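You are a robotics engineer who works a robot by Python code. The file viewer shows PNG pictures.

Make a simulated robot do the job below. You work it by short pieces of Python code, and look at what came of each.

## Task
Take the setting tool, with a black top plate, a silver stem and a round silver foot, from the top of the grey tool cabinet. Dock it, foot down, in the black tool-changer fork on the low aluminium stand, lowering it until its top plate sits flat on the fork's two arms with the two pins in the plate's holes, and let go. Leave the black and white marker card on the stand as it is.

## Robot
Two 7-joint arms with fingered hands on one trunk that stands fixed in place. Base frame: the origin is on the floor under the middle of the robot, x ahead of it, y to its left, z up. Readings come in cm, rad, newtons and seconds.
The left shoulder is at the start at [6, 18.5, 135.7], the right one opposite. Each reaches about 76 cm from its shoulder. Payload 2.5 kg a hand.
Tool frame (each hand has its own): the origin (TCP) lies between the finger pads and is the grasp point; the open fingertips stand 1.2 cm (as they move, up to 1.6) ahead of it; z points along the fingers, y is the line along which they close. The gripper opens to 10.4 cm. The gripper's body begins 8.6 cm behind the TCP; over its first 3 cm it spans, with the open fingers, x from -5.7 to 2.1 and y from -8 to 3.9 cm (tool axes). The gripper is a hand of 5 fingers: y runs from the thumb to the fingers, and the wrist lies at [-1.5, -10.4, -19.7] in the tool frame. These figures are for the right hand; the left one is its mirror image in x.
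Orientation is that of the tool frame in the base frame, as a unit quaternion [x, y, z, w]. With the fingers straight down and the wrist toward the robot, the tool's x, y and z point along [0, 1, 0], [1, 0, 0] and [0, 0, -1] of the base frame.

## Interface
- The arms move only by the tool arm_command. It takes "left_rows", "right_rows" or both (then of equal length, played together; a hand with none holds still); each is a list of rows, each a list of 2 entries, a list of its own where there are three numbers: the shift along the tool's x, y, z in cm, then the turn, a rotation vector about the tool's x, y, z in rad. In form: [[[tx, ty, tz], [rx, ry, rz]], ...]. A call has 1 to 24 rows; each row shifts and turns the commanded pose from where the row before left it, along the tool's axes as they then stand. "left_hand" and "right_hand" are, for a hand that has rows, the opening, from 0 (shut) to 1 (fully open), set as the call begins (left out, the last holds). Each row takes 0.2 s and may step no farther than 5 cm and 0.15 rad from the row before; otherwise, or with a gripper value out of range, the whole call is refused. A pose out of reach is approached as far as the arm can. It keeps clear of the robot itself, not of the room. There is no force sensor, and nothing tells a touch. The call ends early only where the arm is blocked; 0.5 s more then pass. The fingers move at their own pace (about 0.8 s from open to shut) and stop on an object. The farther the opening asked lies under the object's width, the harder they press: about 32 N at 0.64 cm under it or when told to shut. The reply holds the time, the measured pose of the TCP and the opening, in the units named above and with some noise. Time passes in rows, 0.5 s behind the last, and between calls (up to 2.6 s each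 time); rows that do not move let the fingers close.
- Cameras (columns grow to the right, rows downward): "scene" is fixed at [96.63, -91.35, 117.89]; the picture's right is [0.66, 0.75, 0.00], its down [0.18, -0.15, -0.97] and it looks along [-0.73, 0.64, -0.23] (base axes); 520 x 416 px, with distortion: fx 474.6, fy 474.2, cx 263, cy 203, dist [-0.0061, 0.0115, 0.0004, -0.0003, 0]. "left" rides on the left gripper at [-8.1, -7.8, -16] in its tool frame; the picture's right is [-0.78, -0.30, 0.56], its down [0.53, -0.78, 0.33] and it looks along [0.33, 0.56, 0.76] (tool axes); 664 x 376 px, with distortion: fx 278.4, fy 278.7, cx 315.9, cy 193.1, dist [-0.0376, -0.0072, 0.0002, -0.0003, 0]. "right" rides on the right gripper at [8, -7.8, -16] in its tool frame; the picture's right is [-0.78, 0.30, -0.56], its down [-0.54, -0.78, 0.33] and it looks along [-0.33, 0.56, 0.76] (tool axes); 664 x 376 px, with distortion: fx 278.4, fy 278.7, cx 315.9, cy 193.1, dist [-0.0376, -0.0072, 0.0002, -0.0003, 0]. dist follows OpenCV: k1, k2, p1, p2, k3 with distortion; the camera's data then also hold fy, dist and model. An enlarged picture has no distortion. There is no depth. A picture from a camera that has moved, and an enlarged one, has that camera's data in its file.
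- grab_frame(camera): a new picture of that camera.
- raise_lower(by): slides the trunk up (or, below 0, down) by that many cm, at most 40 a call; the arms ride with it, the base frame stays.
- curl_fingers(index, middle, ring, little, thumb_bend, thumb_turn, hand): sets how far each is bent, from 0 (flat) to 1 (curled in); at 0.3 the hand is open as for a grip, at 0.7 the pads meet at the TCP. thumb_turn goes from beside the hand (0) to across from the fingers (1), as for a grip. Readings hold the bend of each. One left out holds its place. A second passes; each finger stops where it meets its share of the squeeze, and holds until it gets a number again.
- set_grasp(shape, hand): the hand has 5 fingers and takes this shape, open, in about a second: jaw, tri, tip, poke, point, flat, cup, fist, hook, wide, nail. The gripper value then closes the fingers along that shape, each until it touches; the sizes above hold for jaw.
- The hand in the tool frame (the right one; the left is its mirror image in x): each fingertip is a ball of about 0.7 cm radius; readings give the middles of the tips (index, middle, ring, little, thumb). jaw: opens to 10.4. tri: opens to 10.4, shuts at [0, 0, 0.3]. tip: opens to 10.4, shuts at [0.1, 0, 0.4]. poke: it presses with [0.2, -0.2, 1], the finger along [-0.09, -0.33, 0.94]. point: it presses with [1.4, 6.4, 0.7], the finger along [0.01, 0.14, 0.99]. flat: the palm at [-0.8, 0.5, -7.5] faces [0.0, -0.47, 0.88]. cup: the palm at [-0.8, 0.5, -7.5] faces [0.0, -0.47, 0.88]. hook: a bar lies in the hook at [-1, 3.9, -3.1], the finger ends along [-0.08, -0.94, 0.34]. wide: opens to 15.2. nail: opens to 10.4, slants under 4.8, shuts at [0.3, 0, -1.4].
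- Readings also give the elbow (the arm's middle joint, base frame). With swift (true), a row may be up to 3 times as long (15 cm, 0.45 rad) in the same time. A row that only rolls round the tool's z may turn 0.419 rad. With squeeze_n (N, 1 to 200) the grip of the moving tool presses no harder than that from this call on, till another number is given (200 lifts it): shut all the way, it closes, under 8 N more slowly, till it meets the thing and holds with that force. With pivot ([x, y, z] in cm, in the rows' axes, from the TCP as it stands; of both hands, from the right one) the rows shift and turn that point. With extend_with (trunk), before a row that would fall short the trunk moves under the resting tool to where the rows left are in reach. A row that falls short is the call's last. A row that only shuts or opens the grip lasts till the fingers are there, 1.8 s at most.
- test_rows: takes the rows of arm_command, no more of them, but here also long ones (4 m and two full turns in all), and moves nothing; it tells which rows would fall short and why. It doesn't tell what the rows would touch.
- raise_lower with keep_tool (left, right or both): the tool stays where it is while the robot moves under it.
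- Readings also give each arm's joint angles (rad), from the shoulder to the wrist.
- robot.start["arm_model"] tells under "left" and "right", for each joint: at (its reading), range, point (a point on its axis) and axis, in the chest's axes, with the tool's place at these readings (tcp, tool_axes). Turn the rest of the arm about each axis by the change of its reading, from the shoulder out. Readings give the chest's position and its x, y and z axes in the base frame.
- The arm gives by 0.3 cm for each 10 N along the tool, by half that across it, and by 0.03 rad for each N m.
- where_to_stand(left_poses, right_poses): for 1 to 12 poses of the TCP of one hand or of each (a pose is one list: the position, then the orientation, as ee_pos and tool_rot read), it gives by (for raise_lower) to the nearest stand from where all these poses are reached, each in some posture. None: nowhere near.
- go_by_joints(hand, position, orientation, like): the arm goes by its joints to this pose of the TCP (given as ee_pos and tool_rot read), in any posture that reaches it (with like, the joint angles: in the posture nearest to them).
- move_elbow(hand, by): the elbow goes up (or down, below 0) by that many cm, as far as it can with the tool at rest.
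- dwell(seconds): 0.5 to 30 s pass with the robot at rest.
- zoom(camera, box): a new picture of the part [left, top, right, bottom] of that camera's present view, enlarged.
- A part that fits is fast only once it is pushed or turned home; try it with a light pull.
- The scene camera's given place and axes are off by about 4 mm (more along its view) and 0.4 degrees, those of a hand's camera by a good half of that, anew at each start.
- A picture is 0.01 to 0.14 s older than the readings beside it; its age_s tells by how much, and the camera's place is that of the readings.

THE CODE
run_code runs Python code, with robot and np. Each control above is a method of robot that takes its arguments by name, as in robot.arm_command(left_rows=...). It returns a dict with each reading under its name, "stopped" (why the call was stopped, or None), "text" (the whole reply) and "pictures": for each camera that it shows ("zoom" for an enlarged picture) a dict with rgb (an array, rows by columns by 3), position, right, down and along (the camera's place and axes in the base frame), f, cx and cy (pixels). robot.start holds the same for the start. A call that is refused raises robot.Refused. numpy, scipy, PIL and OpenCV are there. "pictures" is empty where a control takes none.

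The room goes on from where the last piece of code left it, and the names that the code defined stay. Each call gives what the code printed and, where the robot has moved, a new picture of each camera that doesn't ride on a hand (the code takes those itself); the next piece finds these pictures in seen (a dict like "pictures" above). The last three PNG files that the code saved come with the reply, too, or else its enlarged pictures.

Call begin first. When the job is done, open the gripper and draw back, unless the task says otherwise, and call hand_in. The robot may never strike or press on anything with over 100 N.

Request:
begin()

```text
The code runs in /workdir/runs/start0.
clock: 0.0
left_ee_pos: [52.99, -3.06, 119.6]
left_tool_rot: [0.706, 0.708, 0.0, -0.001]
left_width: 10.38
left_shape: jaw
left_bend: [0.3, 0.3, 0.3, 0.3, 0.3, 0.97]
left_fingertips: [[-0.53, 5.84, 0.27], [1.15, 5.92, 0.43], [2.78, 6.01, -0.06], [4.33, 5.73, -1.84], [0.02, -5.94, 0.16]]
left_joint angles: [1.168, 0.035, -0.876, 1.475, 0.424, -1.784, 0.894]
left_elbow: [31.29, 17.87, 126.02]
right_ee_pos: [37.17, -39.45, 108.48]
right_tool_rot: [0.707, 0.708, 0.0, 0.001]
right_width: 10.36
right_shape: jaw
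right_bend: [0.3, 0.3, 0.3, 0.3, 0.3, 0.97]
right_fingertips: [[0.6, 5.83, 0.23], [-1.07, 5.93, 0.38], [-2.78, 5.92, 0.04], [-4.29, 5.67, -1.92], [0.03, -5.84, 0.19]]
right_joint angles: [-0.148, 2.086, -0.604, 2.023, 0.778, -0.136, 1.216]
right_elbow: [9.67, -42.41, 147.81]
trunk travel left (down, up): [-75.2, 18.8]
chest position: [-0.0, -0.01, 135.66]
chest axes: [[1.0, 0.0004, 0.0], [-0.0004, 1.0, 0.0], [0.0, 0.0, 1.0]]
at 0 s; pictures: scene
```

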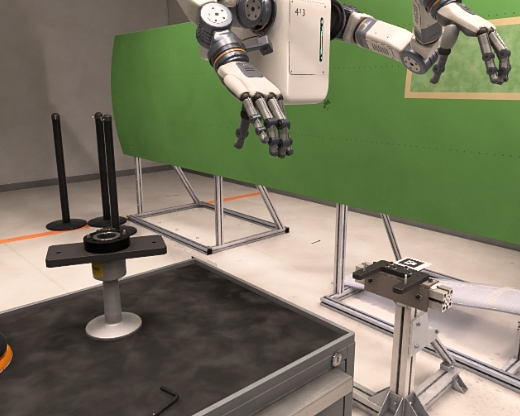

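```python
from PIL import Image
import cv2
print(robot.start.keys())
print(robot.start['arm_model'])
def save(p,name,s=1):
    im=Image.fromarray(p['rgb'].astype(np.uint8))
    if s!=1: im=im.resize((int(im.width*s),int(im.height*s)),Image.LANCZOS)
    im.save(name)
def info(p): return {k:(np.round(v,4).tolist() if not isinstance(v,str) else v) for k,v in p.items() if k!='rgb'}
P={}
for c in ['left','right']:
    r=robot.grab_frame(camera=c); P[c+'0']=r['pictures'][c]; save(P[c+'0'],c+'0.png',1.5); print(info(P[c+'0']))
r=robot.zoom(camera='scene',box=[30,200,190,350]); P['zt']=r['pictures']['zoom']; save(P['zt'],'zt.png'); print(info(P['zt']),P['zt']['rgb'].shape)
```

```text
dict_keys(['stopped', 'text', 'clock', 'left_ee_pos', 'left_tool_rot', 'left_width', 'left_shape', 'left_bend', 'left_fingertips', 'left_joint angles', 'left_elbow', 'right_ee_pos', 'right_tool_rot', 'right_width', 'right_shape', 'right_bend', 'right_fingertips', 'right_joint angles', 'right_elbow', 'trunk travel left (down, up)', 'chest position', 'chest axes', 'pictures', 'arm_model'])
{'left': {'at': [1.1671, 0.0356, -0.87633, 1.47411, 0.42412, -1.78338, 0.89291], 'range': [[-1.15192, 2.96706], [-0.40143, 2.56563], [-2.56563, 2.56563], [0.03491, 2.51327], [-2.86234, 2.86234], [-2.00713, 2.00713], [-3.00197, 3.00197]], 'point': [[6.0, 12.62, 0.0], [6.0, 18.5, 0.0], [13.44, 18.79, -3.18], [31.37, 17.92, -9.45], [36.17, 11.81, -5.87], [42.61, -1.64, 3.63], [45.91, -1.64, -0.77]], 'axis': [[0.0, -1.0, 0.0], [0.3929, 0.0, 0.9196], [-0.919, -0.0356, 0.3926], [-0.281, -0.6395, -0.7156], [-0.3641, 0.7609, -0.5371], [-0.6215, -0.628, -0.4684], [-0.6013, -0.0009, 0.7991]], 'slides': [False, False, False, False, False, False, False], 'tcp': [53.04, -3.13, -16.11], 'tool_axes': [[-0.0013, 1.0, 0.0001], [1.0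, 0.0013, -0.0007], [-0.0007, 0.0001, -1.0]]}, 'right': {'at': [-0.14923, 2.08584, -0.60476, 2.02231, 0.77789, -0.13631, 1.21649], 'range': [[-1.15192, 2.96706], [-0.40143, 2.56563], [-2.56563, 2.56563], [0.03491, 2.51327], [-2.86234, 2.86234], [-2.00713, 2.00713], [-3.00197, 3.00197]], 'point': [[6.0, -12.62, 0.0], [6.0, -18.5, 0.0], [6.59, -25.55, 3.94], [9.46, -42.56, 11.93], [15.51, -43.31, 5.92], [26.71, -41.05, -7.56], [30.02, -41.04, -11.96]], 'axis': [[0.0, -1.0, 0.0], [-0.9889, 0.0, 0.1487], [0.0732, -0.8703, 0.487], [0.6686, 0.4052, 0.6235], [0.6339, 0.1279, -0.7628], [0.7492, -0.3467, 0.5644], [0.6018, 0.0003, -0.7986]], 'slides': [False, False, False, False, False, False, False], 'tcp': [37.16, -39.54, -27.29], 'tool_axes': [[-0.0005, 1.0, 0.0001], [1.0, 0.0005, 0.0], [0.0, 0.0001, -1.0]]}}
{'position': [45.25, -11.06, 135.62], 'right': [-0.2957, -0.7763, -0.5567], 'down': [-0.7783, 0.5337, -0.3309], 'along': [0.5539, 0.3354, -0.762], 'f': 278.4, 'cx': 315.9, 'cy': 193.1, 'fy': 278.7, 'dist': [-0.0376, -0.0072, 0.0002, -0.0003, 0.0], 'model': 'radial', 'age_s': 0.032}
{'position': [29.46, -31.47, 124.32], 'right': [0.2974, -0.7763, 0.5558], 'down': [-0.7769, -0.5352, -0.3317], 'along': [0.555, -0.3332, -0.7622], 'f': 278.4, 'cx': 315.9, 'cy': 193.1, 'fy': 278.7, 'dist': [-0.0376, -0.0072, 0.0002, -0.0003, 0.0], 'model': 'radial', 'age_s': 0.034}
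{'position': [96.63, -91.35, 117.89], 'right': [0.6582, 0.7528, 0.0], 'down': [0.1764, -0.1543, -0.9721], 'along': [-0.7319, 0.6399, -0.2344], 'f': 1318.4, 'cx': 685.0, 'cy': 8.4, 'age_s': 0.054} (417, 520, 3)
at 0 s; pictures: left0.png, right0.png, zt.png
```

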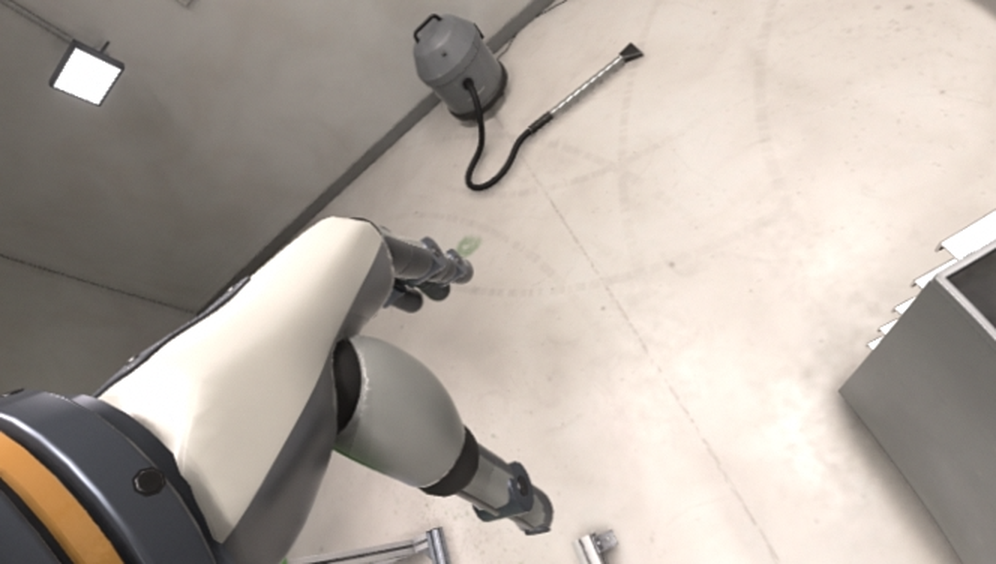

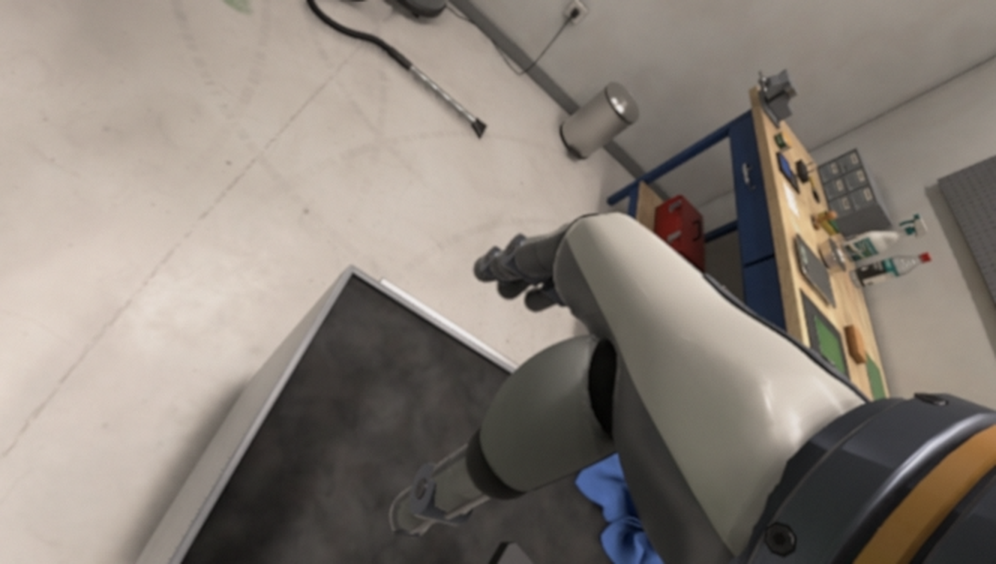

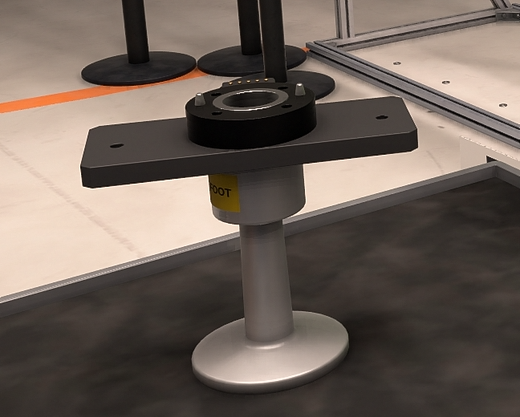

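```python
r=robot.zoom(camera='scene',box=[345,240,465,330]); P['zf']=r['pictures']['zoom']; save(P['zf'],'zf.png'); print(info(P['zf']),P['zf']['rgb'].shape)
P['s0']=robot.start['pictures']['scene']; save(P['s0'],'s0.png',2); print(info(P['s0']))
```

```text
{'position': [96.63, -91.35, 117.89], 'right': [0.6582, 0.7528, 0.0], 'down': [0.1764, -0.1543, -0.9721], 'along': [-0.7319, 0.6399, -0.2344], 'f': 2052.5, 'cx': -354.6, 'cy': -146.5, 'age_s': 0.054} (417, 520, 3)
{'position': [96.63, -91.35, 117.89], 'right': [0.6582, 0.7528, 0.0], 'down': [0.1764, -0.1543, -0.9721], 'along': [-0.7319, 0.6399, -0.2344], 'f': 474.6, 'cx': 263.0, 'cy': 203.0, 'fy': 474.2, 'dist': [-0.0061, 0.0115, 0.0004, -0.0003, 0.0], 'model': 'radial', 'age_s': 0.054}
at 0 s; pictures: zf.png, s0.png
```

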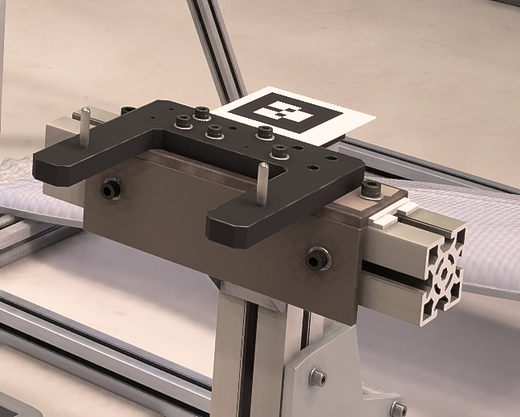

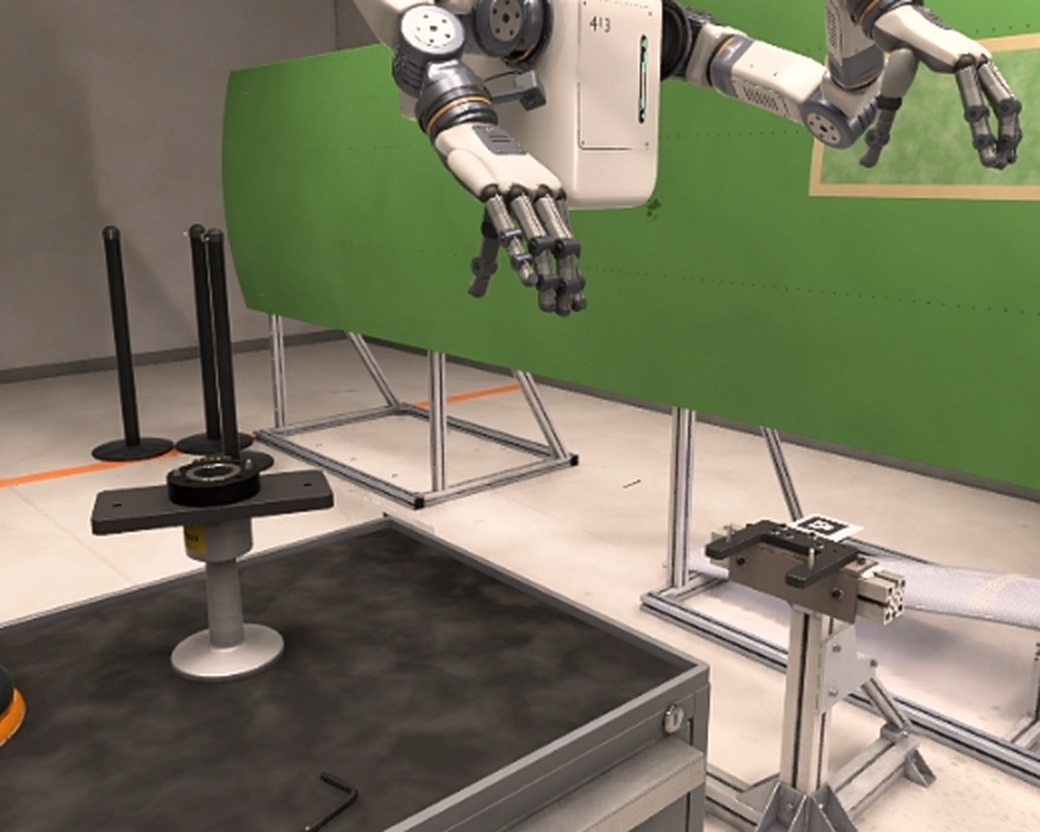

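```python
from scipy.spatial.transform import Rotation as Rot
from scipy.optimize import least_squares
np.set_printoptions(precision=3,suppress=True,linewidth=160)
S={'r':robot.start}
def upd(r):
    if 'right_ee_pos' in r: S['r']=r
    return r
def pose(h):
    r=S['r']; return np.array(r[h+'_ee_pos'],float),Rot.from_quat(r[h+'_tool_rot'])
def ray(p,u,v):
    x=(u-p['cx'])/p['f']; y=(v-p['cy'])/p.get('fy',p['f'])
    if 'dist' in p:
        K=np.array([[p['f'],0,p['cx']],[0,p.get('fy',p['f']),p['cy']],[0,0,1]])
        x,y=cv2.undistortPoints(np.array([[[u,v]]],float),K,np.array(p['dist'],float))[0,0]
    d=np.array(p['along'])+x*np.array(p['right'])+y*np.array(p['down'])
    return np.array(p['position'],float),d/np.linalg.norm(d)
def proj(p,X):
    X=np.atleast_2d(np.array(X,float))-np.array(p['position'])
    M=np.array([p['right'],p['down'],p['along']]); Xc=X@M.T
    x=Xc[:,0]/Xc[:,2]; y=Xc[:,1]/Xc[:,2]
    if 'dist' in p:
        k1,k2,p1,p2,k3=p['dist']; r2=x*x+y*y; g=1+k1*r2+k2*r2**2+k3*r2**3
        x,y=x*g+2*p1*x*y+p2*(r2+2*x*x), y*g+p1*(r2+2*y*y)+2*p2*x*y
    return np.c_[x*p['f']+p['cx'],y*p.get('fy',p['f'])+p['cy']]
def tri(obs):
    A=np.zeros((3,3));b=np.zeros(3)
    rs=[ray(*o) for o in obs]
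    for o,d in rs:
        M=np.eye(3)-np.outer(d,d);A+=M;b+=M@o
    X=np.linalg.solve(A,b)
    return X,np.array([np.linalg.norm(np.cross(X-o,d)) for o,d in rs])
def onz(p,u,v,z):
    o,d=ray(p,u,v); return o+d*(z-o[2])/d[2]
def mkrows(p0,R0,p1,R1,step=3.0,astep=0.11,n=None):
    rv=(R0.inv()*R1).as_rotvec()
    if n is None: n=max(1,int(np.ceil(max(np.linalg.norm(p1-p0)/step,np.linalg.norm(rv)/astep))))
    rows=[];R=R0
    for i in range(n):
        rows.append([R.inv().apply((p1-p0)/n).tolist(),(rv/n).tolist()]); R=R*Rot.from_rotvec(rv/n)
    return rows
def move(h,p1,R1=None,step=3.0,astep=0.11,test=False,**kw):
    p0,R0=pose(h); p1=np.array(p1,float)
    if R1 is None: R1=R0
    rows=mkrows(p0,R0,p1,R1,step,astep)
    if test:
        r=robot.test_rows(**{h+'_rows':rows[:24]}); print(r['text']); return r
    for i in range(0,len(rows),24):
        r=upd(robot.arm_command(**{h+'_rows':rows[i:i+24]},**kw))
        if r['stopped']: print('STOP',r['stopped']); break
    p,R=pose(h)
    print(h,'at',p,'err',p-p1,'rot err',(R*R1.inv()).as_rotvec(),'w',r[h+'_width'],'elbow',r[h+'_elbow'],'chest z',r['chest position'][2])
    return r
Rdown=Rot.from_matrix(np.array([[0,1,0],[1,0,0],[0,0,-1]]).T)
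def Rz(d): return Rot.from_euler('z',d,degrees=True)
def Rx(d): return Rot.from_euler('x',d,degrees=True)
def Ry(d): return Rot.from_euler('y',d,degrees=True)
def grab(c,name,s=1.5):
    r=robot.grab_frame(camera=c); P[name]=r['pictures'][c]; save(P[name],name+'.png',s); return P[name]
def zoom(c,box,name,s=1):
    r=robot.zoom(camera=c,box=[int(round(b)) for b in box]); P[name]=r['pictures']['zoom']; save(P[name],name+'.png',s); return P[name]
for z in [70,75,80,85,90]:
    print(z,onz(P['s0'],113,325,z),onz(P['zf'],85,145,z),onz(P['zf'],262,203,z))
move('right',[28,-42,112],Rz(-70)*Rdown,test=True)
move('left',[38,5,115],Rz(-35)*Rdown,test=True)
```

```text
70 [  8.208 -55.545  70.   ] [23.871  8.84  70.   ] [36.262  9.21  70.   ]
75 [ 17.44  -59.283  75.   ] [31.467 -1.62  75.   ] [42.565 -1.289 75.   ]
80 [ 26.672 -63.022  80.   ] [ 39.064 -12.081  80.   ] [ 48.868 -11.788  80.   ]
85 [ 35.903 -66.76   85.   ] [ 46.66  -22.541  85.   ] [ 55.171 -22.287  85.   ]
90 [ 45.135 -70.498  90.   ] [ 54.257 -33.002  90.   ] [ 61.473 -32.786  90.   ]
every row is in reach
right fingertips at the last pose, as now bent (base frame): [[30.5, -47.3, 111.6], [29.0, -48.0, 111.5], [27.4, -48.6, 111.9], [25.9, -48.9, 113.8], [26.0, -36.5, 111.7]]
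every row is in reach
left fingertips at the last pose, as now bent (base frame): [[42.5, 1.1, 114.7], [43.5, 2.5, 114.6], [44.6, 3.8, 115.0], [45.2, 5.2, 116.9], [33.2, 8.3, 114.8]]
at 0 s; pictures: scene
```

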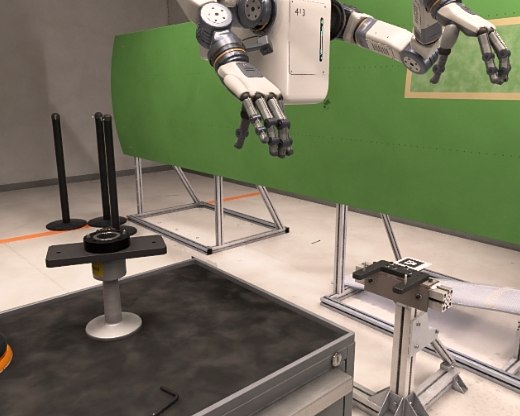

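```python
move('right',[30,-44,114],Rz(-70)*Rdown)
move('left',[38,2,115],Rz(-35)*Rdown)
grab('right','r1');grab('left','l1')
```

```text
right at [ 29.98 -44.12 113.95] err [-0.02 -0.12 -0.05] rot err [ 0.005 -0.005 -0.001] w 10.36 elbow [2.16, -44.87, 140.87] chest z 135.64
left at [ 37.9    2.04 115.  ] err [-0.1   0.04  0.  ] rot err [-0.003 -0.006 -0.006] w 10.36 elbow [25.26, 31.24, 121.32] chest z 135.68
at 6 s; pictures: scene, r1.png, l1.png
```

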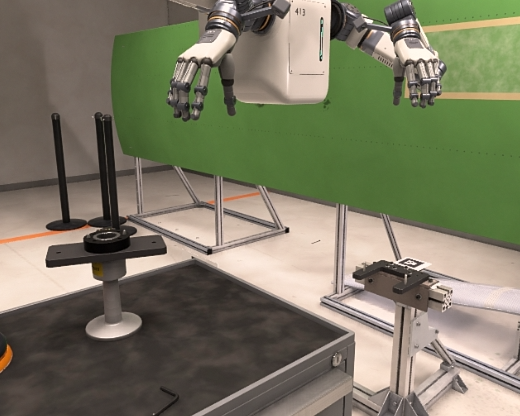

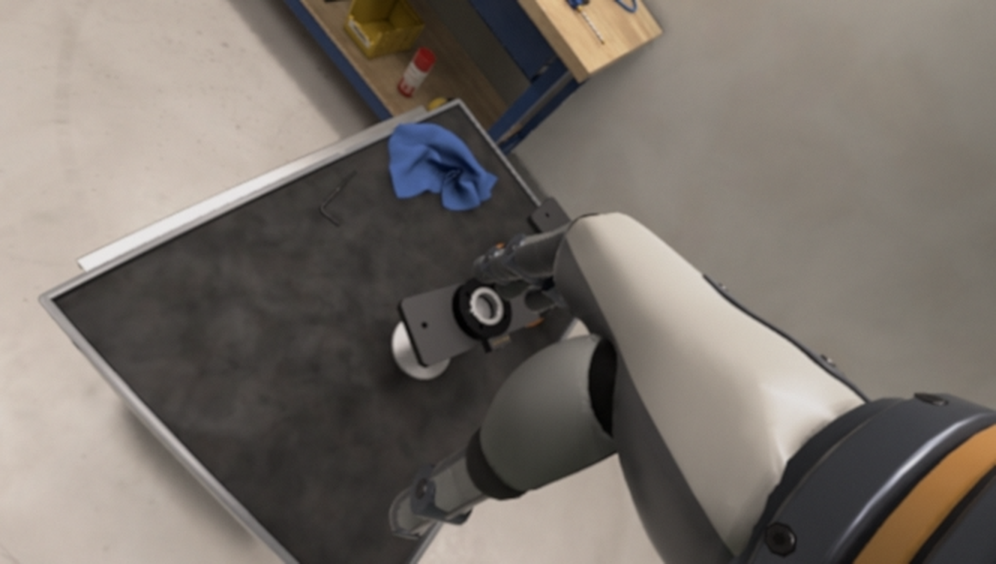

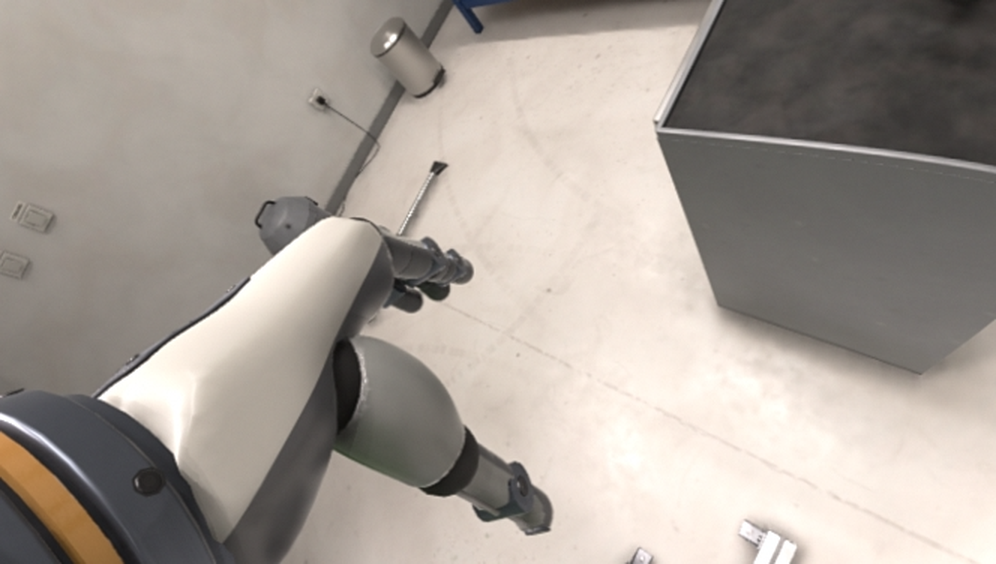

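```python
print('feet',onz(P['l1'],750/1.5,530/1.5,0),onz(P['l1'],640/1.5,553/1.5,0),onz(P['left0'],603/1.5,540/1.5,0))
print('scene feet',onz(P['s0'],462,388,0))
print('ring',tri([(P['r1'],485/1.5,306/1.5),(P['zt'],250,98)]))
print('hole',tri([(P['r1'],424/1.5,325/1.5),(P['zt'],382,117)]))
print('cab corner',tri([(P['r1'],42/1.5,298/1.5),(P['s0'],354,333),(P['l1'],657/1.5,125/1.5)]))
zoom('right',[250,160,380,270],'zr1',1.5)
```

```text
feet [25.846 15.301  0.   ] [44.752 35.831  0.   ] [43.515 38.482  0.   ]
scene feet [22.335 80.673  0.   ]
ring (array([ 27.019, -62.854,  95.39 ]), array([0.234, 0.234]))
hole (array([ 29.993, -56.373,  93.669]), array([0.14, 0.14]))
cab corner (array([ 54.543, -35.308,  80.163]), array([0.199, 0.096, 0.187]))
at 6 s; pictures: zr1.png
```

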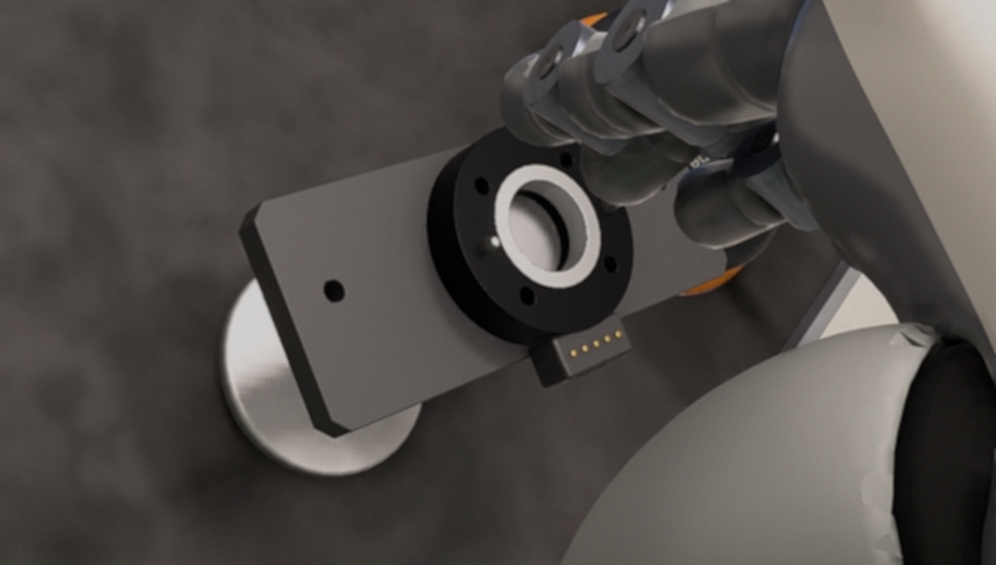

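```python
h1=onz(P['zt'],382,117,93.67);h2=onz(P['zt'],117,146,93.67);print(h1,h2,np.linalg.norm(h1-h2))
for z in [60,62,64,66]:
    a=onz(P['zf'],85,146,z);b=onz(P['zf'],262,204,z);print(z,a,b,np.linalg.norm(a-b))
print('panel frame',onz(P['s0'],322,303,0),onz(P['s0'],210,252,0),onz(P['s0'],288,232,0),onz(P['s0'],519,388,0))
print('cab',onz(P['s0'],194,257,80.2),onz(P['s0'],0,314,80.2),onz(P['r1'],460/1.5,100/1.5,80.2))
move('left',[22,36,112],Rz(-80)*Rdown,test=True)
move('left',[22,30,112],Rz(-35)*Ry(20)*Rdown,test=True)
```

```text
[ 29.73 -56.37  93.67] [ 24.728 -69.754  93.67 ] 14.28762511877802
60 [ 8.803 29.596 60.   ] [23.756 30.054 60.   ] 14.959535313939535
62 [11.837 25.417 62.   ] [26.273 25.859 62.   ] 14.44270908094801
64 [14.872 21.239 64.   ] [28.791 21.665 64.   ] 13.9258828479565
66 [17.906 17.06  66.   ] [31.309 17.471 66.   ] 13.409056614964987
panel frame [-67.786  96.711   0.   ] [-180.518   98.737    0.   ] [-178.765  177.498    0.   ] [37.498 98.084  0.   ]
cab [  8.436 -35.333  80.2  ] [ 10.505 -76.119  80.2  ] [  54.546 -102.527   80.2  ]
every row is in reach
left fingertips at the last pose, as now bent (base frame): [[22.5, 30.0, 111.8], [24.2, 30.2, 111.7], [25.9, 30.4, 112.1], [27.3, 31.0, 114.0], [21.0, 41.7, 112.0]]
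left hand would fall short: row 5, 6, 7, 8 (row 5: joint 4 at its end (1 is at the shoulder); short by 0.8 cm and 0.0 rad; another posture of the arm reaches the last pose; with extend_with the robot looks for a place from which the rows are in reach)
left fingertips at the last pose, as now bent (base frame): [[26.1, 26.3, 109.9], [27.1, 27.7, 109.7], [28.3, 28.9, 110.1], [29.4, 30.0, 112.0], [17.4, 33.0, 114.0]]
at 6 s; pictures: scene
```

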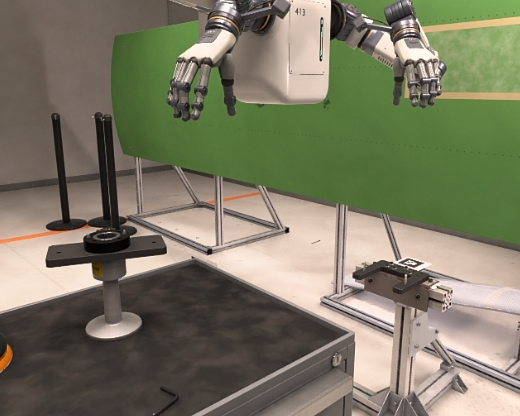

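```python
move('left',[22,36,112],Rz(-80)*Rdown)
move('left',[18,40,98],Rz(-90)*Rdown)
p=grab('left','l2');print(proj(p,[[20,24,63]])*1.5)
```

```text
left at [ 22.3   36.03 112.1 ] err [0.3  0.03 0.1 ] rot err [-0.005  0.006  0.004] w 10.36 elbow [-1.82, 43.46, 141.8] chest z 136.04
left at [17.74 39.83 97.98] err [-0.26 -0.17 -0.02] rot err [ 0.006  0.002 -0.   ] w 10.36 elbow [3.02, 45.36, 137.77] chest z 136.04
[[573.615 318.982]]
at 11 s; pictures: scene, l2.png
```

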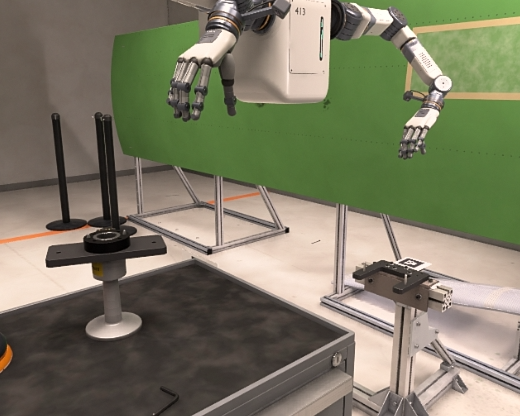

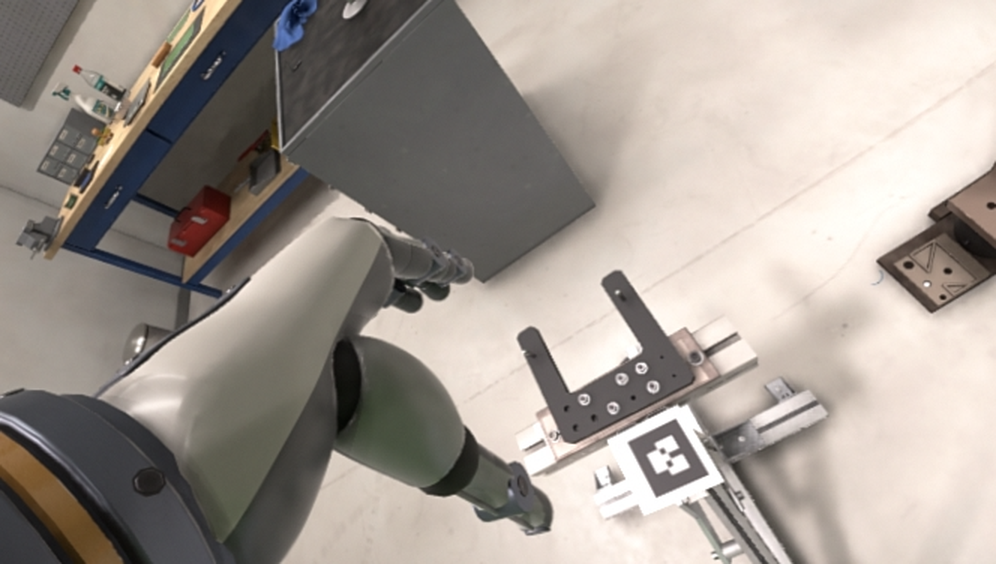

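```python
zoom('left',[330,170,490,300],'zl2',1.5)
zoom('scene',[348,245,436,315],'zf2',2)
print(S['r']['text'])
```

```text
clock: 10.9
left_ee_pos: [17.74, 39.83, 97.98]
left_tool_rot: [1.0, 0.0, -0.001, -0.003]
left_width: 10.36
left_shape: jaw
left_bend: [0.3, 0.3, 0.3, 0.3, 0.3, 0.97]
left_fingertips: [[-0.53, 5.84, 0.27], [1.15, 5.92, 0.43], [2.78, 6.01, -0.06], [4.33, 5.73, -1.84], [0.02, -5.94, 0.16]]
left_joint angles: [0.911, 1.77, -1.792, 1.656, 2.44, -0.99, -2.283]
left_elbow: [3.02, 45.36, 137.77]
right_ee_pos: [29.91, -44.05, 113.91]
right_tool_rot: [0.985, 0.175, 0.0, -0.001]
right_width: 10.36
right_shape: jaw
right_bend: [0.3, 0.3, 0.3, 0.3, 0.3, 0.97]
right_fingertips: [[0.6, 5.83, 0.23], [-1.07, 5.93, 0.38], [-2.78, 5.92, 0.04], [-4.29, 5.67, -1.92], [0.03, -5.84, 0.19]]
right_joint angles: [0.791, 1.878, -1.025, 2.309, 0.946, -1.414, 1.864]
right_elbow: [2.18, -44.57, 141.29]
left joints allow a turn about the tool's z of: [2.094, -2.269]
trunk travel left (down, up): [-75.2, 18.8]
chest position: [-0.0, 0.14, 136.04]
chest axes: [[1.0, 0.0, 0.0], [0.0, 1.0, -0.0001], [0.0, 0.0001, 1.0]]
at 11 s; pictures: zl2.png, zf2.png
```

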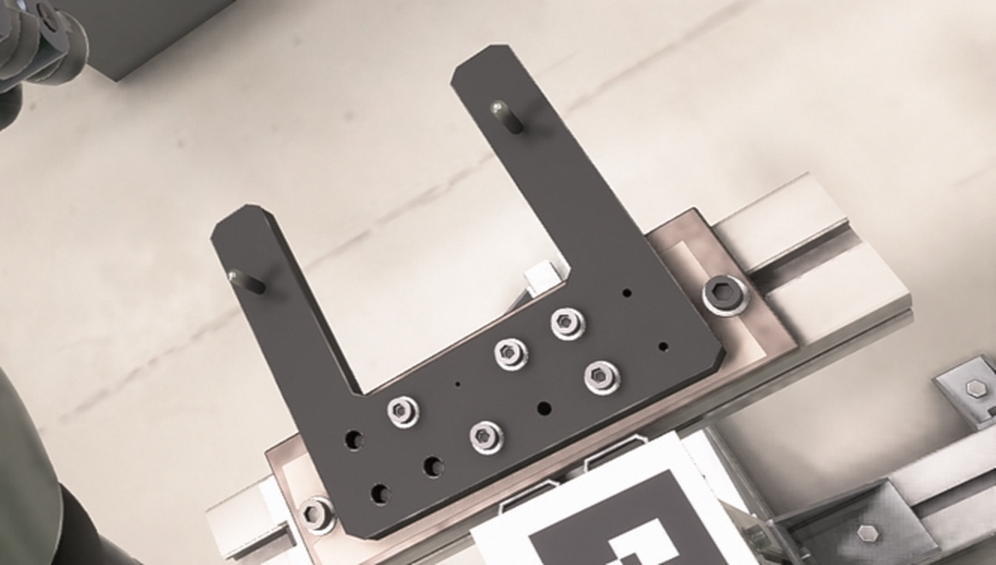

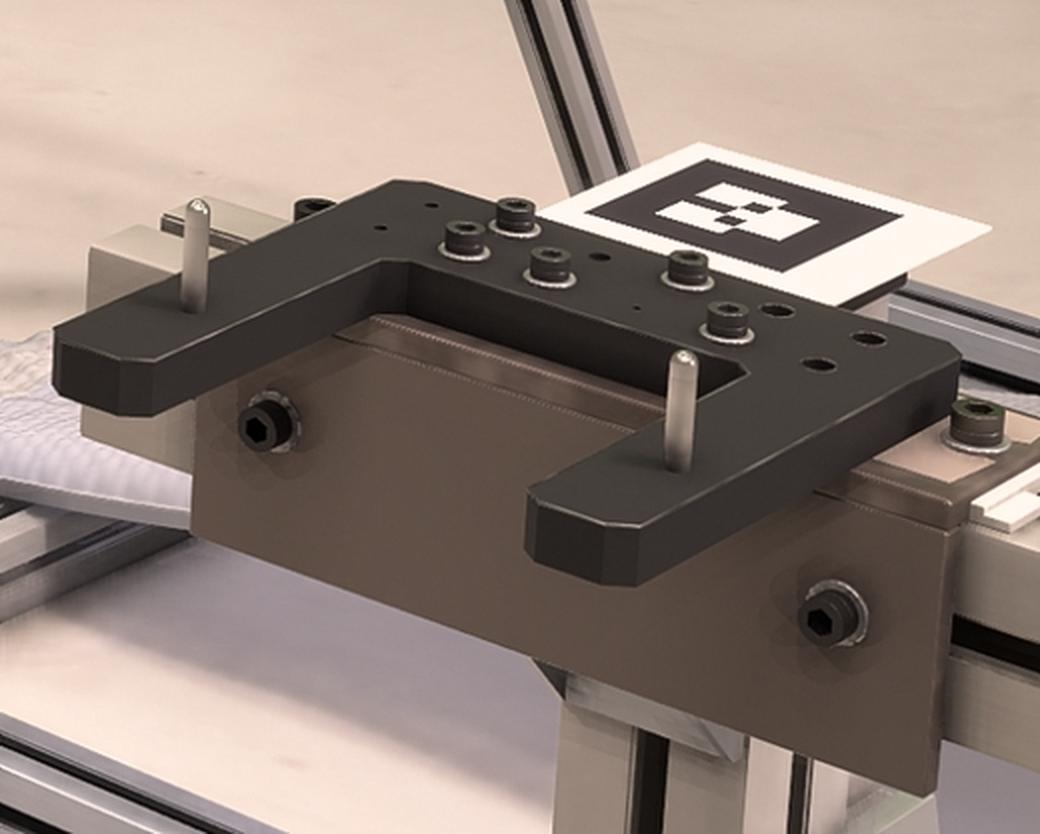

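```python
def px(u,v,s): return ((u+.5)/s-.5,(v+.5)/s-.5)
F={'pinA_top':((198,200),(497,104)),'pinB_top':((683,351),(232,272)),'pinA_base':((194,308),(516,127)),'pinB_base':((678,466),(259,288)),
'h1':((380,228),(627,293)),'h2':((431,205),(663,346)),'h3':((599,257),(544,408)),'h4':((636,308),(458,384)),'h5':((776,311),(433,466)),'h6':((819,365),(353,440)),'h7':((868,339),(380,493))}
for k,(a,b) in F.items(): print(k,*tri([(P['zf2'],*px(*a,2)),(P['zl2'],*px(*b,1.5))]))
for k,b in {'tipA':(492,45),'tipA2':(452,82),'inA':(570,275),'inB':(360,394),'tipB':(262,206),'tipB2':(211,238)}.items(): print(k,onz(P['zl2'],*px(*b,1.5),62.7))
```

```text
pinA_top [12.815 24.618 65.35 ] [0.432 0.432]
pinB_top [26.984 25.131 65.401] [0.35 0.35]
pinA_base [12.855 24.651 62.318] [0.437 0.437]
pinB_base [27.088 25.186 62.379] [0.381 0.381]
h1 [12.609 33.366 62.341] [0.472 0.472]
h2 [12.534 35.848 62.389] [0.465 0.465]
h3 [17.82  35.973 62.402] [0.441 0.441]
h4 [20.537 33.543 62.384] [0.43 0.43]
h5 [23.105 36.108 62.426] [0.414 0.414]
h6 [25.87  33.64  62.422] [0.409 0.409]
h7 [25.75  36.156 62.443] [0.392 0.392]
tipA [12.146 20.982 62.7  ]
tipA2 [14.541 21.524 62.7  ]
inA [14.527 32.003 62.7  ]
inB [24.958 32.282 62.7  ]
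tipB [25.443 21.862 62.7  ]
tipB2 [28.578 21.899 62.7  ]
at 11 s; pictures: none, as the robot has not moved
```

```python
def pz(p,R): return list(map(float,p))+R.as_quat().tolist()
for nm,ps in {'pick':[pz([27,-63,94],Rz(-20.5)*Rdown),pz([27,-63,102],Rz(-20.5)*Rdown)],
  'dock92':[pz([20,25,64],Rz(92)*Rdown),pz([20,25,82],Rz(92)*Rdown)],
  'dock2':[pz([20,25,64],Rz(2)*Rdown),pz([20,25,82],Rz(2)*Rdown)],
  'dock-88':[pz([20,25,64],Rz(-88)*Rdown),pz([20,25,82],Rz(-88)*Rdown)]}.items():
    r=robot.where_to_stand(right_poses=ps); print(nm,r['text'])
move('right',[29,-56,108],Rz(-20.5)*Rdown,test=True)
```

```text
pick by: -20.0
dock92 by: -30.0
dock2 by: None
dock-88 by: None
every row is in reach
right fingertips at the last pose, as now bent (base frame): [[34.7, -57.5, 107.7], [34.2, -59.1, 107.6], [33.6, -60.7, 108.0], [32.9, -62.1, 109.9], [23.5, -53.9, 107.9]]
at 11 s; pictures: scene
```

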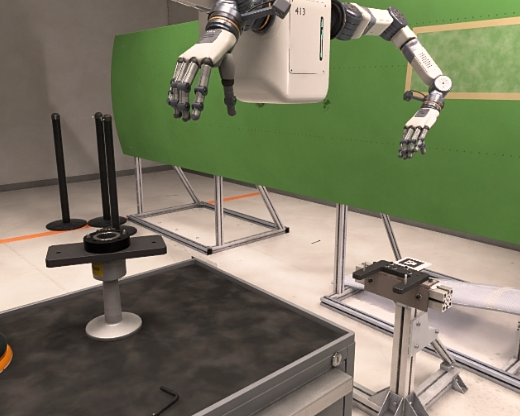

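```python
move('right',[22,-52,108],Rz(-45)*Rdown)
p=grab('right','r2'); c=proj(p,[27,-63,92])[0]; print(c)
zoom('right',[c[0]-95,c[1]-70,c[0]+95,c[1]+70],'zr2',1.5)
```

```text
right at [ 21.95 -52.08 107.93] err [-0.05 -0.08 -0.07] rot err [ 0.003 -0.003 -0.006] w 10.36 elbow [-7.94, -41.13, 141.7] chest z 136.06
[297.225 208.988]
at 13 s; pictures: scene, r2.png, zr2.png
```

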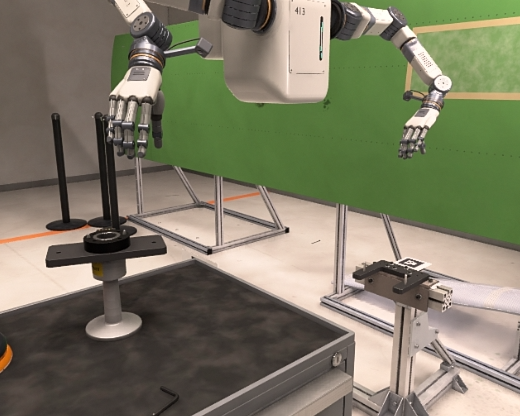

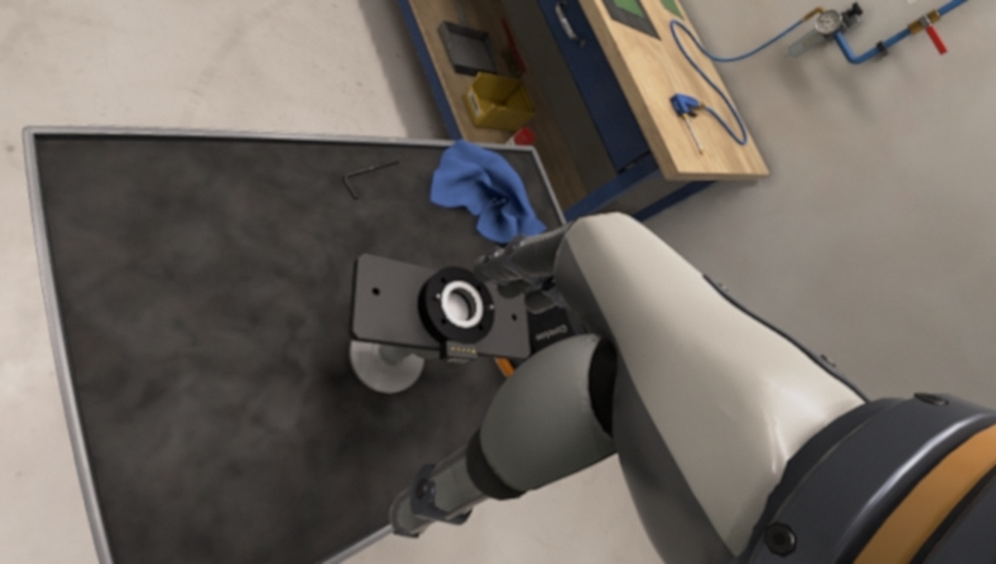

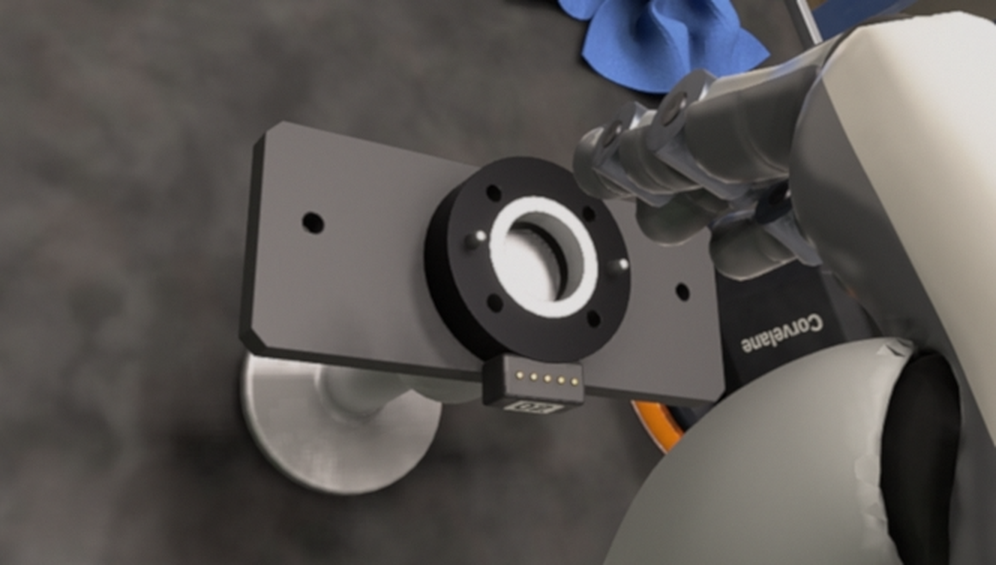

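```python
zoom('scene',[40,215,175,345],'zt2',2)
T={'hole1':((333,291),(313,223)),'ring':((548,226),(543,257)),'gold1':((573,353),(520,375)),'gold5':((618,334),(575,382)),'b1':((482,186),(493,192)),'b2':((527,296),(494,303)),'b3':((610,264),(593,319)),
'c1':((262,203),(283,122)),'c2':((333,424),(252,330)),'conn_bl':((545,387),(483,403))}
for k,(a,b) in T.items(): print(k,*tri([(P['zr1'],*px(*a,1.5)),(P['zr2'],*px(*b,1.5))]))
print('hole1 3',tri([(P['zr1'],*px(333,291,1.5)),(P['zr2'],*px(313,223,1.5)),(P['zt'],382,117)]))
print('hole2',tri([(P['zr2'],*px(683,292,1.5)),(P['zt'],117,146)]))
```

```text
hole1 [ 30.019 -56.256  93.515] [0.071 0.071]
ring [ 26.949 -62.777  95.276] [0.1 0.1]
gold1 [ 23.571 -60.452  95.133] [0.073 0.073]
gold5 [ 22.806 -62.347  95.128] [0.072 0.072]
b1 [ 29.387 -61.681  95.369] [0.078 0.078]
b2 [ 25.93  -60.368  95.26 ] [0.088 0.088]
b3 [ 24.543 -63.881  95.197] [0.085 0.085]
c1 [ 33.369 -56.352  93.527] [0.062 0.062]
c2 [ 27.267 -53.369  93.587] [0.063 0.063]
conn_bl [ 23.179 -59.634  93.926] [0.092 0.092]
hole1 3 (array([ 29.959, -56.287,  93.633]), array([0.089, 0.152, 0.199]))
hole2 (array([ 24.595, -69.643,  93.559]), array([0.088, 0.088]))
at 13 s; pictures: zt2.png
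```

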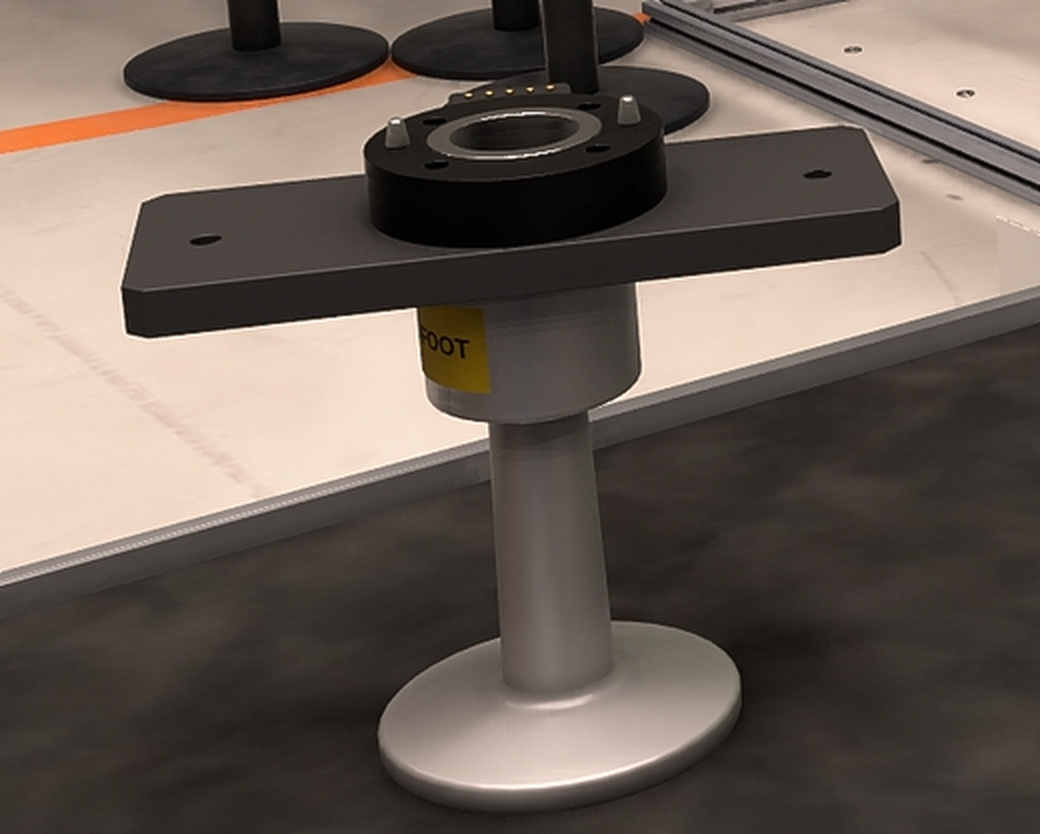

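```python
r=upd(robot.raise_lower(by=-15,keep_tool='both')); print(r['text'])
n=np.array([np.cos(np.radians(-22)),np.sin(np.radians(-22)),0]); a=np.array([-n[1],n[0],0])
ring=np.array([26.95,-62.8,93.55])
G=ring-0.56*n+0.2*a
Rg=Rz(-22)*Rdown
move('right',G+[0,0,8],Rg,test=True)
move('right',G+[0,0,0],Rg,test=True)
```

```text
clock: 13.4
left_ee_pos: [17.61, 39.8, 98.18]
left_tool_rot: [1.0, 0.0, -0.001, -0.002]
left_width: 10.36
left_shape: jaw
left_bend: [0.3, 0.3, 0.3, 0.3, 0.3, 0.97]
left_fingertips: [[-0.53, 5.84, 0.27], [1.15, 5.92, 0.43], [2.78, 6.01, -0.06], [4.33, 5.73, -1.84], [0.02, -5.94, 0.16]]
left_joint angles: [0.915, 1.787, -1.78, 1.67, 2.429, -0.998, -2.267]
left_elbow: [2.88, 45.08, 137.64]
right_ee_pos: [22.08, -52.09, 108.0]
right_tool_rot: [0.926, 0.378, 0.001, 0.0]
right_width: 10.36
right_shape: jaw
right_bend: [0.3, 0.3, 0.3, 0.3, 0.3, 0.97]
right_fingertips: [[0.6, 5.83, 0.23], [-1.07, 5.93, 0.38], [-2.78, 5.92, 0.04], [-4.29, 5.67, -1.92], [0.03, -5.84, 0.19]]
right_joint angles: [1.166, 2.244, -1.737, 2.126, 0.831, -0.611, 1.166]
right_elbow: [-8.24, -40.98, 141.16]
right hand out of reach, approached as far as the arm can: row 1
trunk travel left (down, up): [-74.9, 19.1]
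chest position: [-0.06, -0.01, 135.58]
chest axes: [[1.0, 0.0, 0.0001], [0.0, 1.0, -0.0001], [-0.0001, 0.0001, 1.0]]
every row is in reach
right fingertips at the last pose, as now bent (base frame): [[32.1, -64.0, 101.2], [31.6, -65.6, 101.1], [31.0, -67.2, 101.5], [30.2, -68.5, 103.4], [21.0, -60.2, 101.4]]
every row is in reach
right fingertips at the last pose, as now bent (base frame): [[32.1, -64.0, 93.3], [31.6, -65.6, 93.2], [30.9, -67.2, 93.6], [30.2, -68.5, 95.5], [21.0, -60.2, 93.4]]
at 13 s; pictures: scene
```

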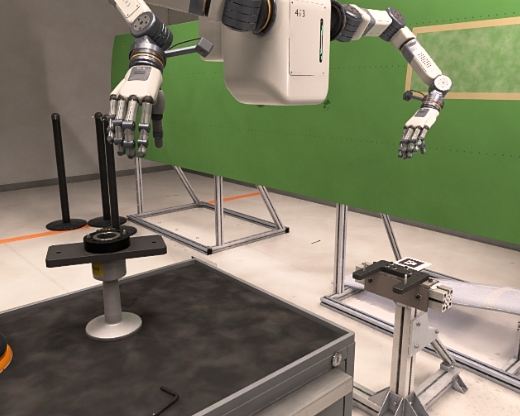

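```python
def testpath(h,wps):
    p0,R0=pose(h); rows=[]
    for p1,R1 in wps:
        p1=np.array(p1,float); rows+=mkrows(p0,R0,p1,R1,n=1); p0,R0=p1,R1
    r=robot.test_rows(**{h+'_rows':rows}); print(r['text']); return r
testpath('right',[(G+[0,0,8],Rg),(G,Rg),(G+[0,0,8],Rg),([40,-40,101],Rz(10)*Rdown),([42,-15,101],Rz(50)*Rdown),([35,5,98],Rz(80)*Rdown),([25,20,90],Rz(92)*Rdown),([20,25,82],Rz(92)*Rdown)])
```

```text
right hand would fall short: row 8 (row 8: the arm would meet the robot's body; short by 3.4 cm and 0.0 rad; the last pose is in reach with the trunk moved by -10.0 cm; with extend_with the robot looks for a place from which the rows are in reach)
right fingertips at the last pose, as now bent (base frame): [[18.5, 30.7, 81.6], [20.2, 30.9, 81.5], [21.9, 30.9, 81.9], [23.4, 30.8, 83.8], [19.6, 19.0, 81.7]]
at 13 s; pictures: scene
```

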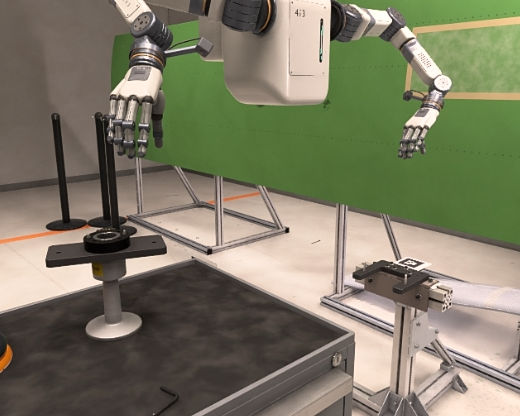

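```python
move('left',[22,48,110],Rz(-90)*Rdown)
for p,y in [([32,-50,108],-20),([40,-40,105],10),([42,-15,105],50),([35,5,105],85)]:
    r=move('right',p,Rz(y)*Rdown); print(r['right_joint angles'])
r=upd(robot.raise_lower(by=-24)); print(r['text'])
testpath('right',[([20,14,72],Rz(92)*Rdown),([20,25,72],Rz(92)*Rdown),([20,25,64],Rz(92)*Rdown)])
```

```text
left at [ 22.05  48.13 110.09] err [0.05 0.13 0.09] rot err [0.004 0.002 0.002] w 10.36 elbow [2.65, 45.11, 138.34] chest z 135.58
right at [ 31.96 -49.97 108.02] err [-0.04  0.03  0.02] rot err [-0.001  0.002 -0.001] w 10.38 elbow [-0.84, -44.27, 140.3] chest z 135.29
[0.967, 1.965, -1.471, 1.901, 1.264, -0.468, 0.567]
right at [ 40.19 -40.   105.06] err [0.19 0.   0.06] rot err [ 0.001  0.002 -0.006] w 10.38 elbow [6.57, -45.49, 135.24] chest z 135.29
[0.937, 1.632, -1.358, 1.796, 1.497, -0.506, 0.021]
right at [ 41.66 -15.07 104.88] err [-0.34 -0.07 -0.12] rot err [-0.004 -0.001  0.002] w 10.38 elbow [17.86, -42.16, 129.37] chest z 135.34
[1.058, 1.126, -1.363, 1.977, 1.283, -0.778, -0.031]
right at [ 35.23   5.02 105.11] err [0.23 0.02 0.11] rot err [-0.002  0.004  0.001] w 10.38 elbow [28.61, -30.27, 125.86] chest z 135.54
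[1.145, 0.534, -1.477, 1.894, 1.295, -0.929, -0.178]
clock: 25.4
left_ee_pos: [22.1, 48.03, 86.12]
left_tool_rot: [1.0, 0.0, 0.0, -0.003]
left_width: 10.36
left_shape: jaw
left_bend: [0.3, 0.3, 0.3, 0.3, 0.3, 0.97]
left_fingertips: [[-0.53, 5.84, 0.27], [1.15, 5.92, 0.43], [2.78, 6.01, -0.06], [4.33, 5.73, -1.84], [0.02, -5.94, 0.16]]
left_joint angles: [1.037, 1.796, -1.421, 1.342, 2.335, -1.571, -2.147]
left_elbow: [2.52, 45.38, 113.95]
right_ee_pos: [35.33, 4.91, 81.25]
right_tool_rot: [0.043, 0.999, 0.002, -0.001]
right_width: 10.38
right_shape: jaw
right_bend: [0.3, 0.3, 0.3, 0.3, 0.3, 0.97]
right_fingertips: [[0.6, 5.83, 0.23], [-1.07, 5.93, 0.38], [-2.78, 5.92, 0.04], [-4.29, 5.67, -1.92], [0.03, -5.84, 0.19]]
right_joint angles: [1.141, 0.534, -1.475, 1.894, 1.293, -0.927, -0.18]
right_elbow: [27.82, -30.7, 101.79]
trunk travel left (down, up): [-50.9, 43.1]
chest position: [0.07, 0.05, 111.54]
chest axes: [[1.0, 0.0, 0.0], [0.0, 1.0, 0.0], [0.0, 0.0, 1.0]]
right hand would fall short: row 3 (row 3: the arm would meet the robot's body; short by 2.0 cm and 0.0 rad; the last pose is in reach with the trunk moved by -5.0 cm; with extend_with the robot looks for a place from which the rows are in reach)
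right fingertips at the last pose, as now bent (base frame): [[19.1, 30.8, 63.6], [20.8, 31.0, 63.5], [22.5, 31.0, 63.9], [24.0, 30.9, 65.8], [20.1, 19.2, 63.7]]
at 25 s; pictures: scene
```

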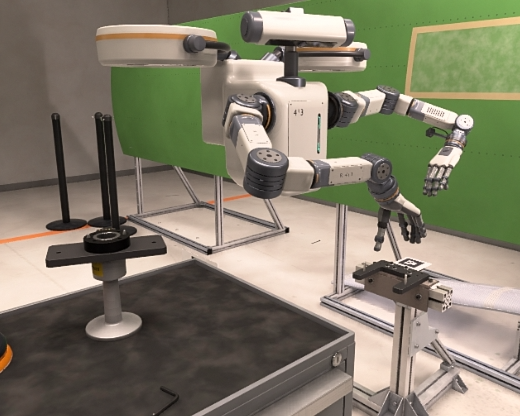

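```python
r=upd(robot.raise_lower(by=-8)); print(r['right_ee_pos'],r['left_ee_pos'],r['right_elbow'],r['chest position'])
Rd=Rz(92)*Rdown
testpath('right',[([28,8,72],Rd),([20,12,70],Rd),([20,25,70],Rd),([20,25,63],Rd),([20,25,61],Rd),([20,25,80],Rd)])
testpath('right',[([28,8,82],Rd),([20,25,82],Rd),([20,25,63],Rd),([20,25,61],Rd),([20,25,80],Rd)])
```

```text
[35.27, 4.94, 73.2] [22.12, 48.09, 78.1] [28.03, -30.46, 93.72] [-0.01, 0.01, 103.45]
every row is in reach
right fingertips at the last pose, as now bent (base frame): [[19.1, 30.8, 79.6], [20.8, 31.0, 79.5], [22.5, 31.1, 79.9], [24.0, 30.9, 81.8], [20.1, 19.2, 79.7]]
every row is in reach
right fingertips at the last pose, as now bent (base frame): [[19.1, 30.8, 79.6], [20.8, 31.0, 79.5], [22.5, 31.1, 79.9], [24.0, 30.9, 81.8], [20.1, 19.2, 79.7]]
at 27 s; pictures: scene
```

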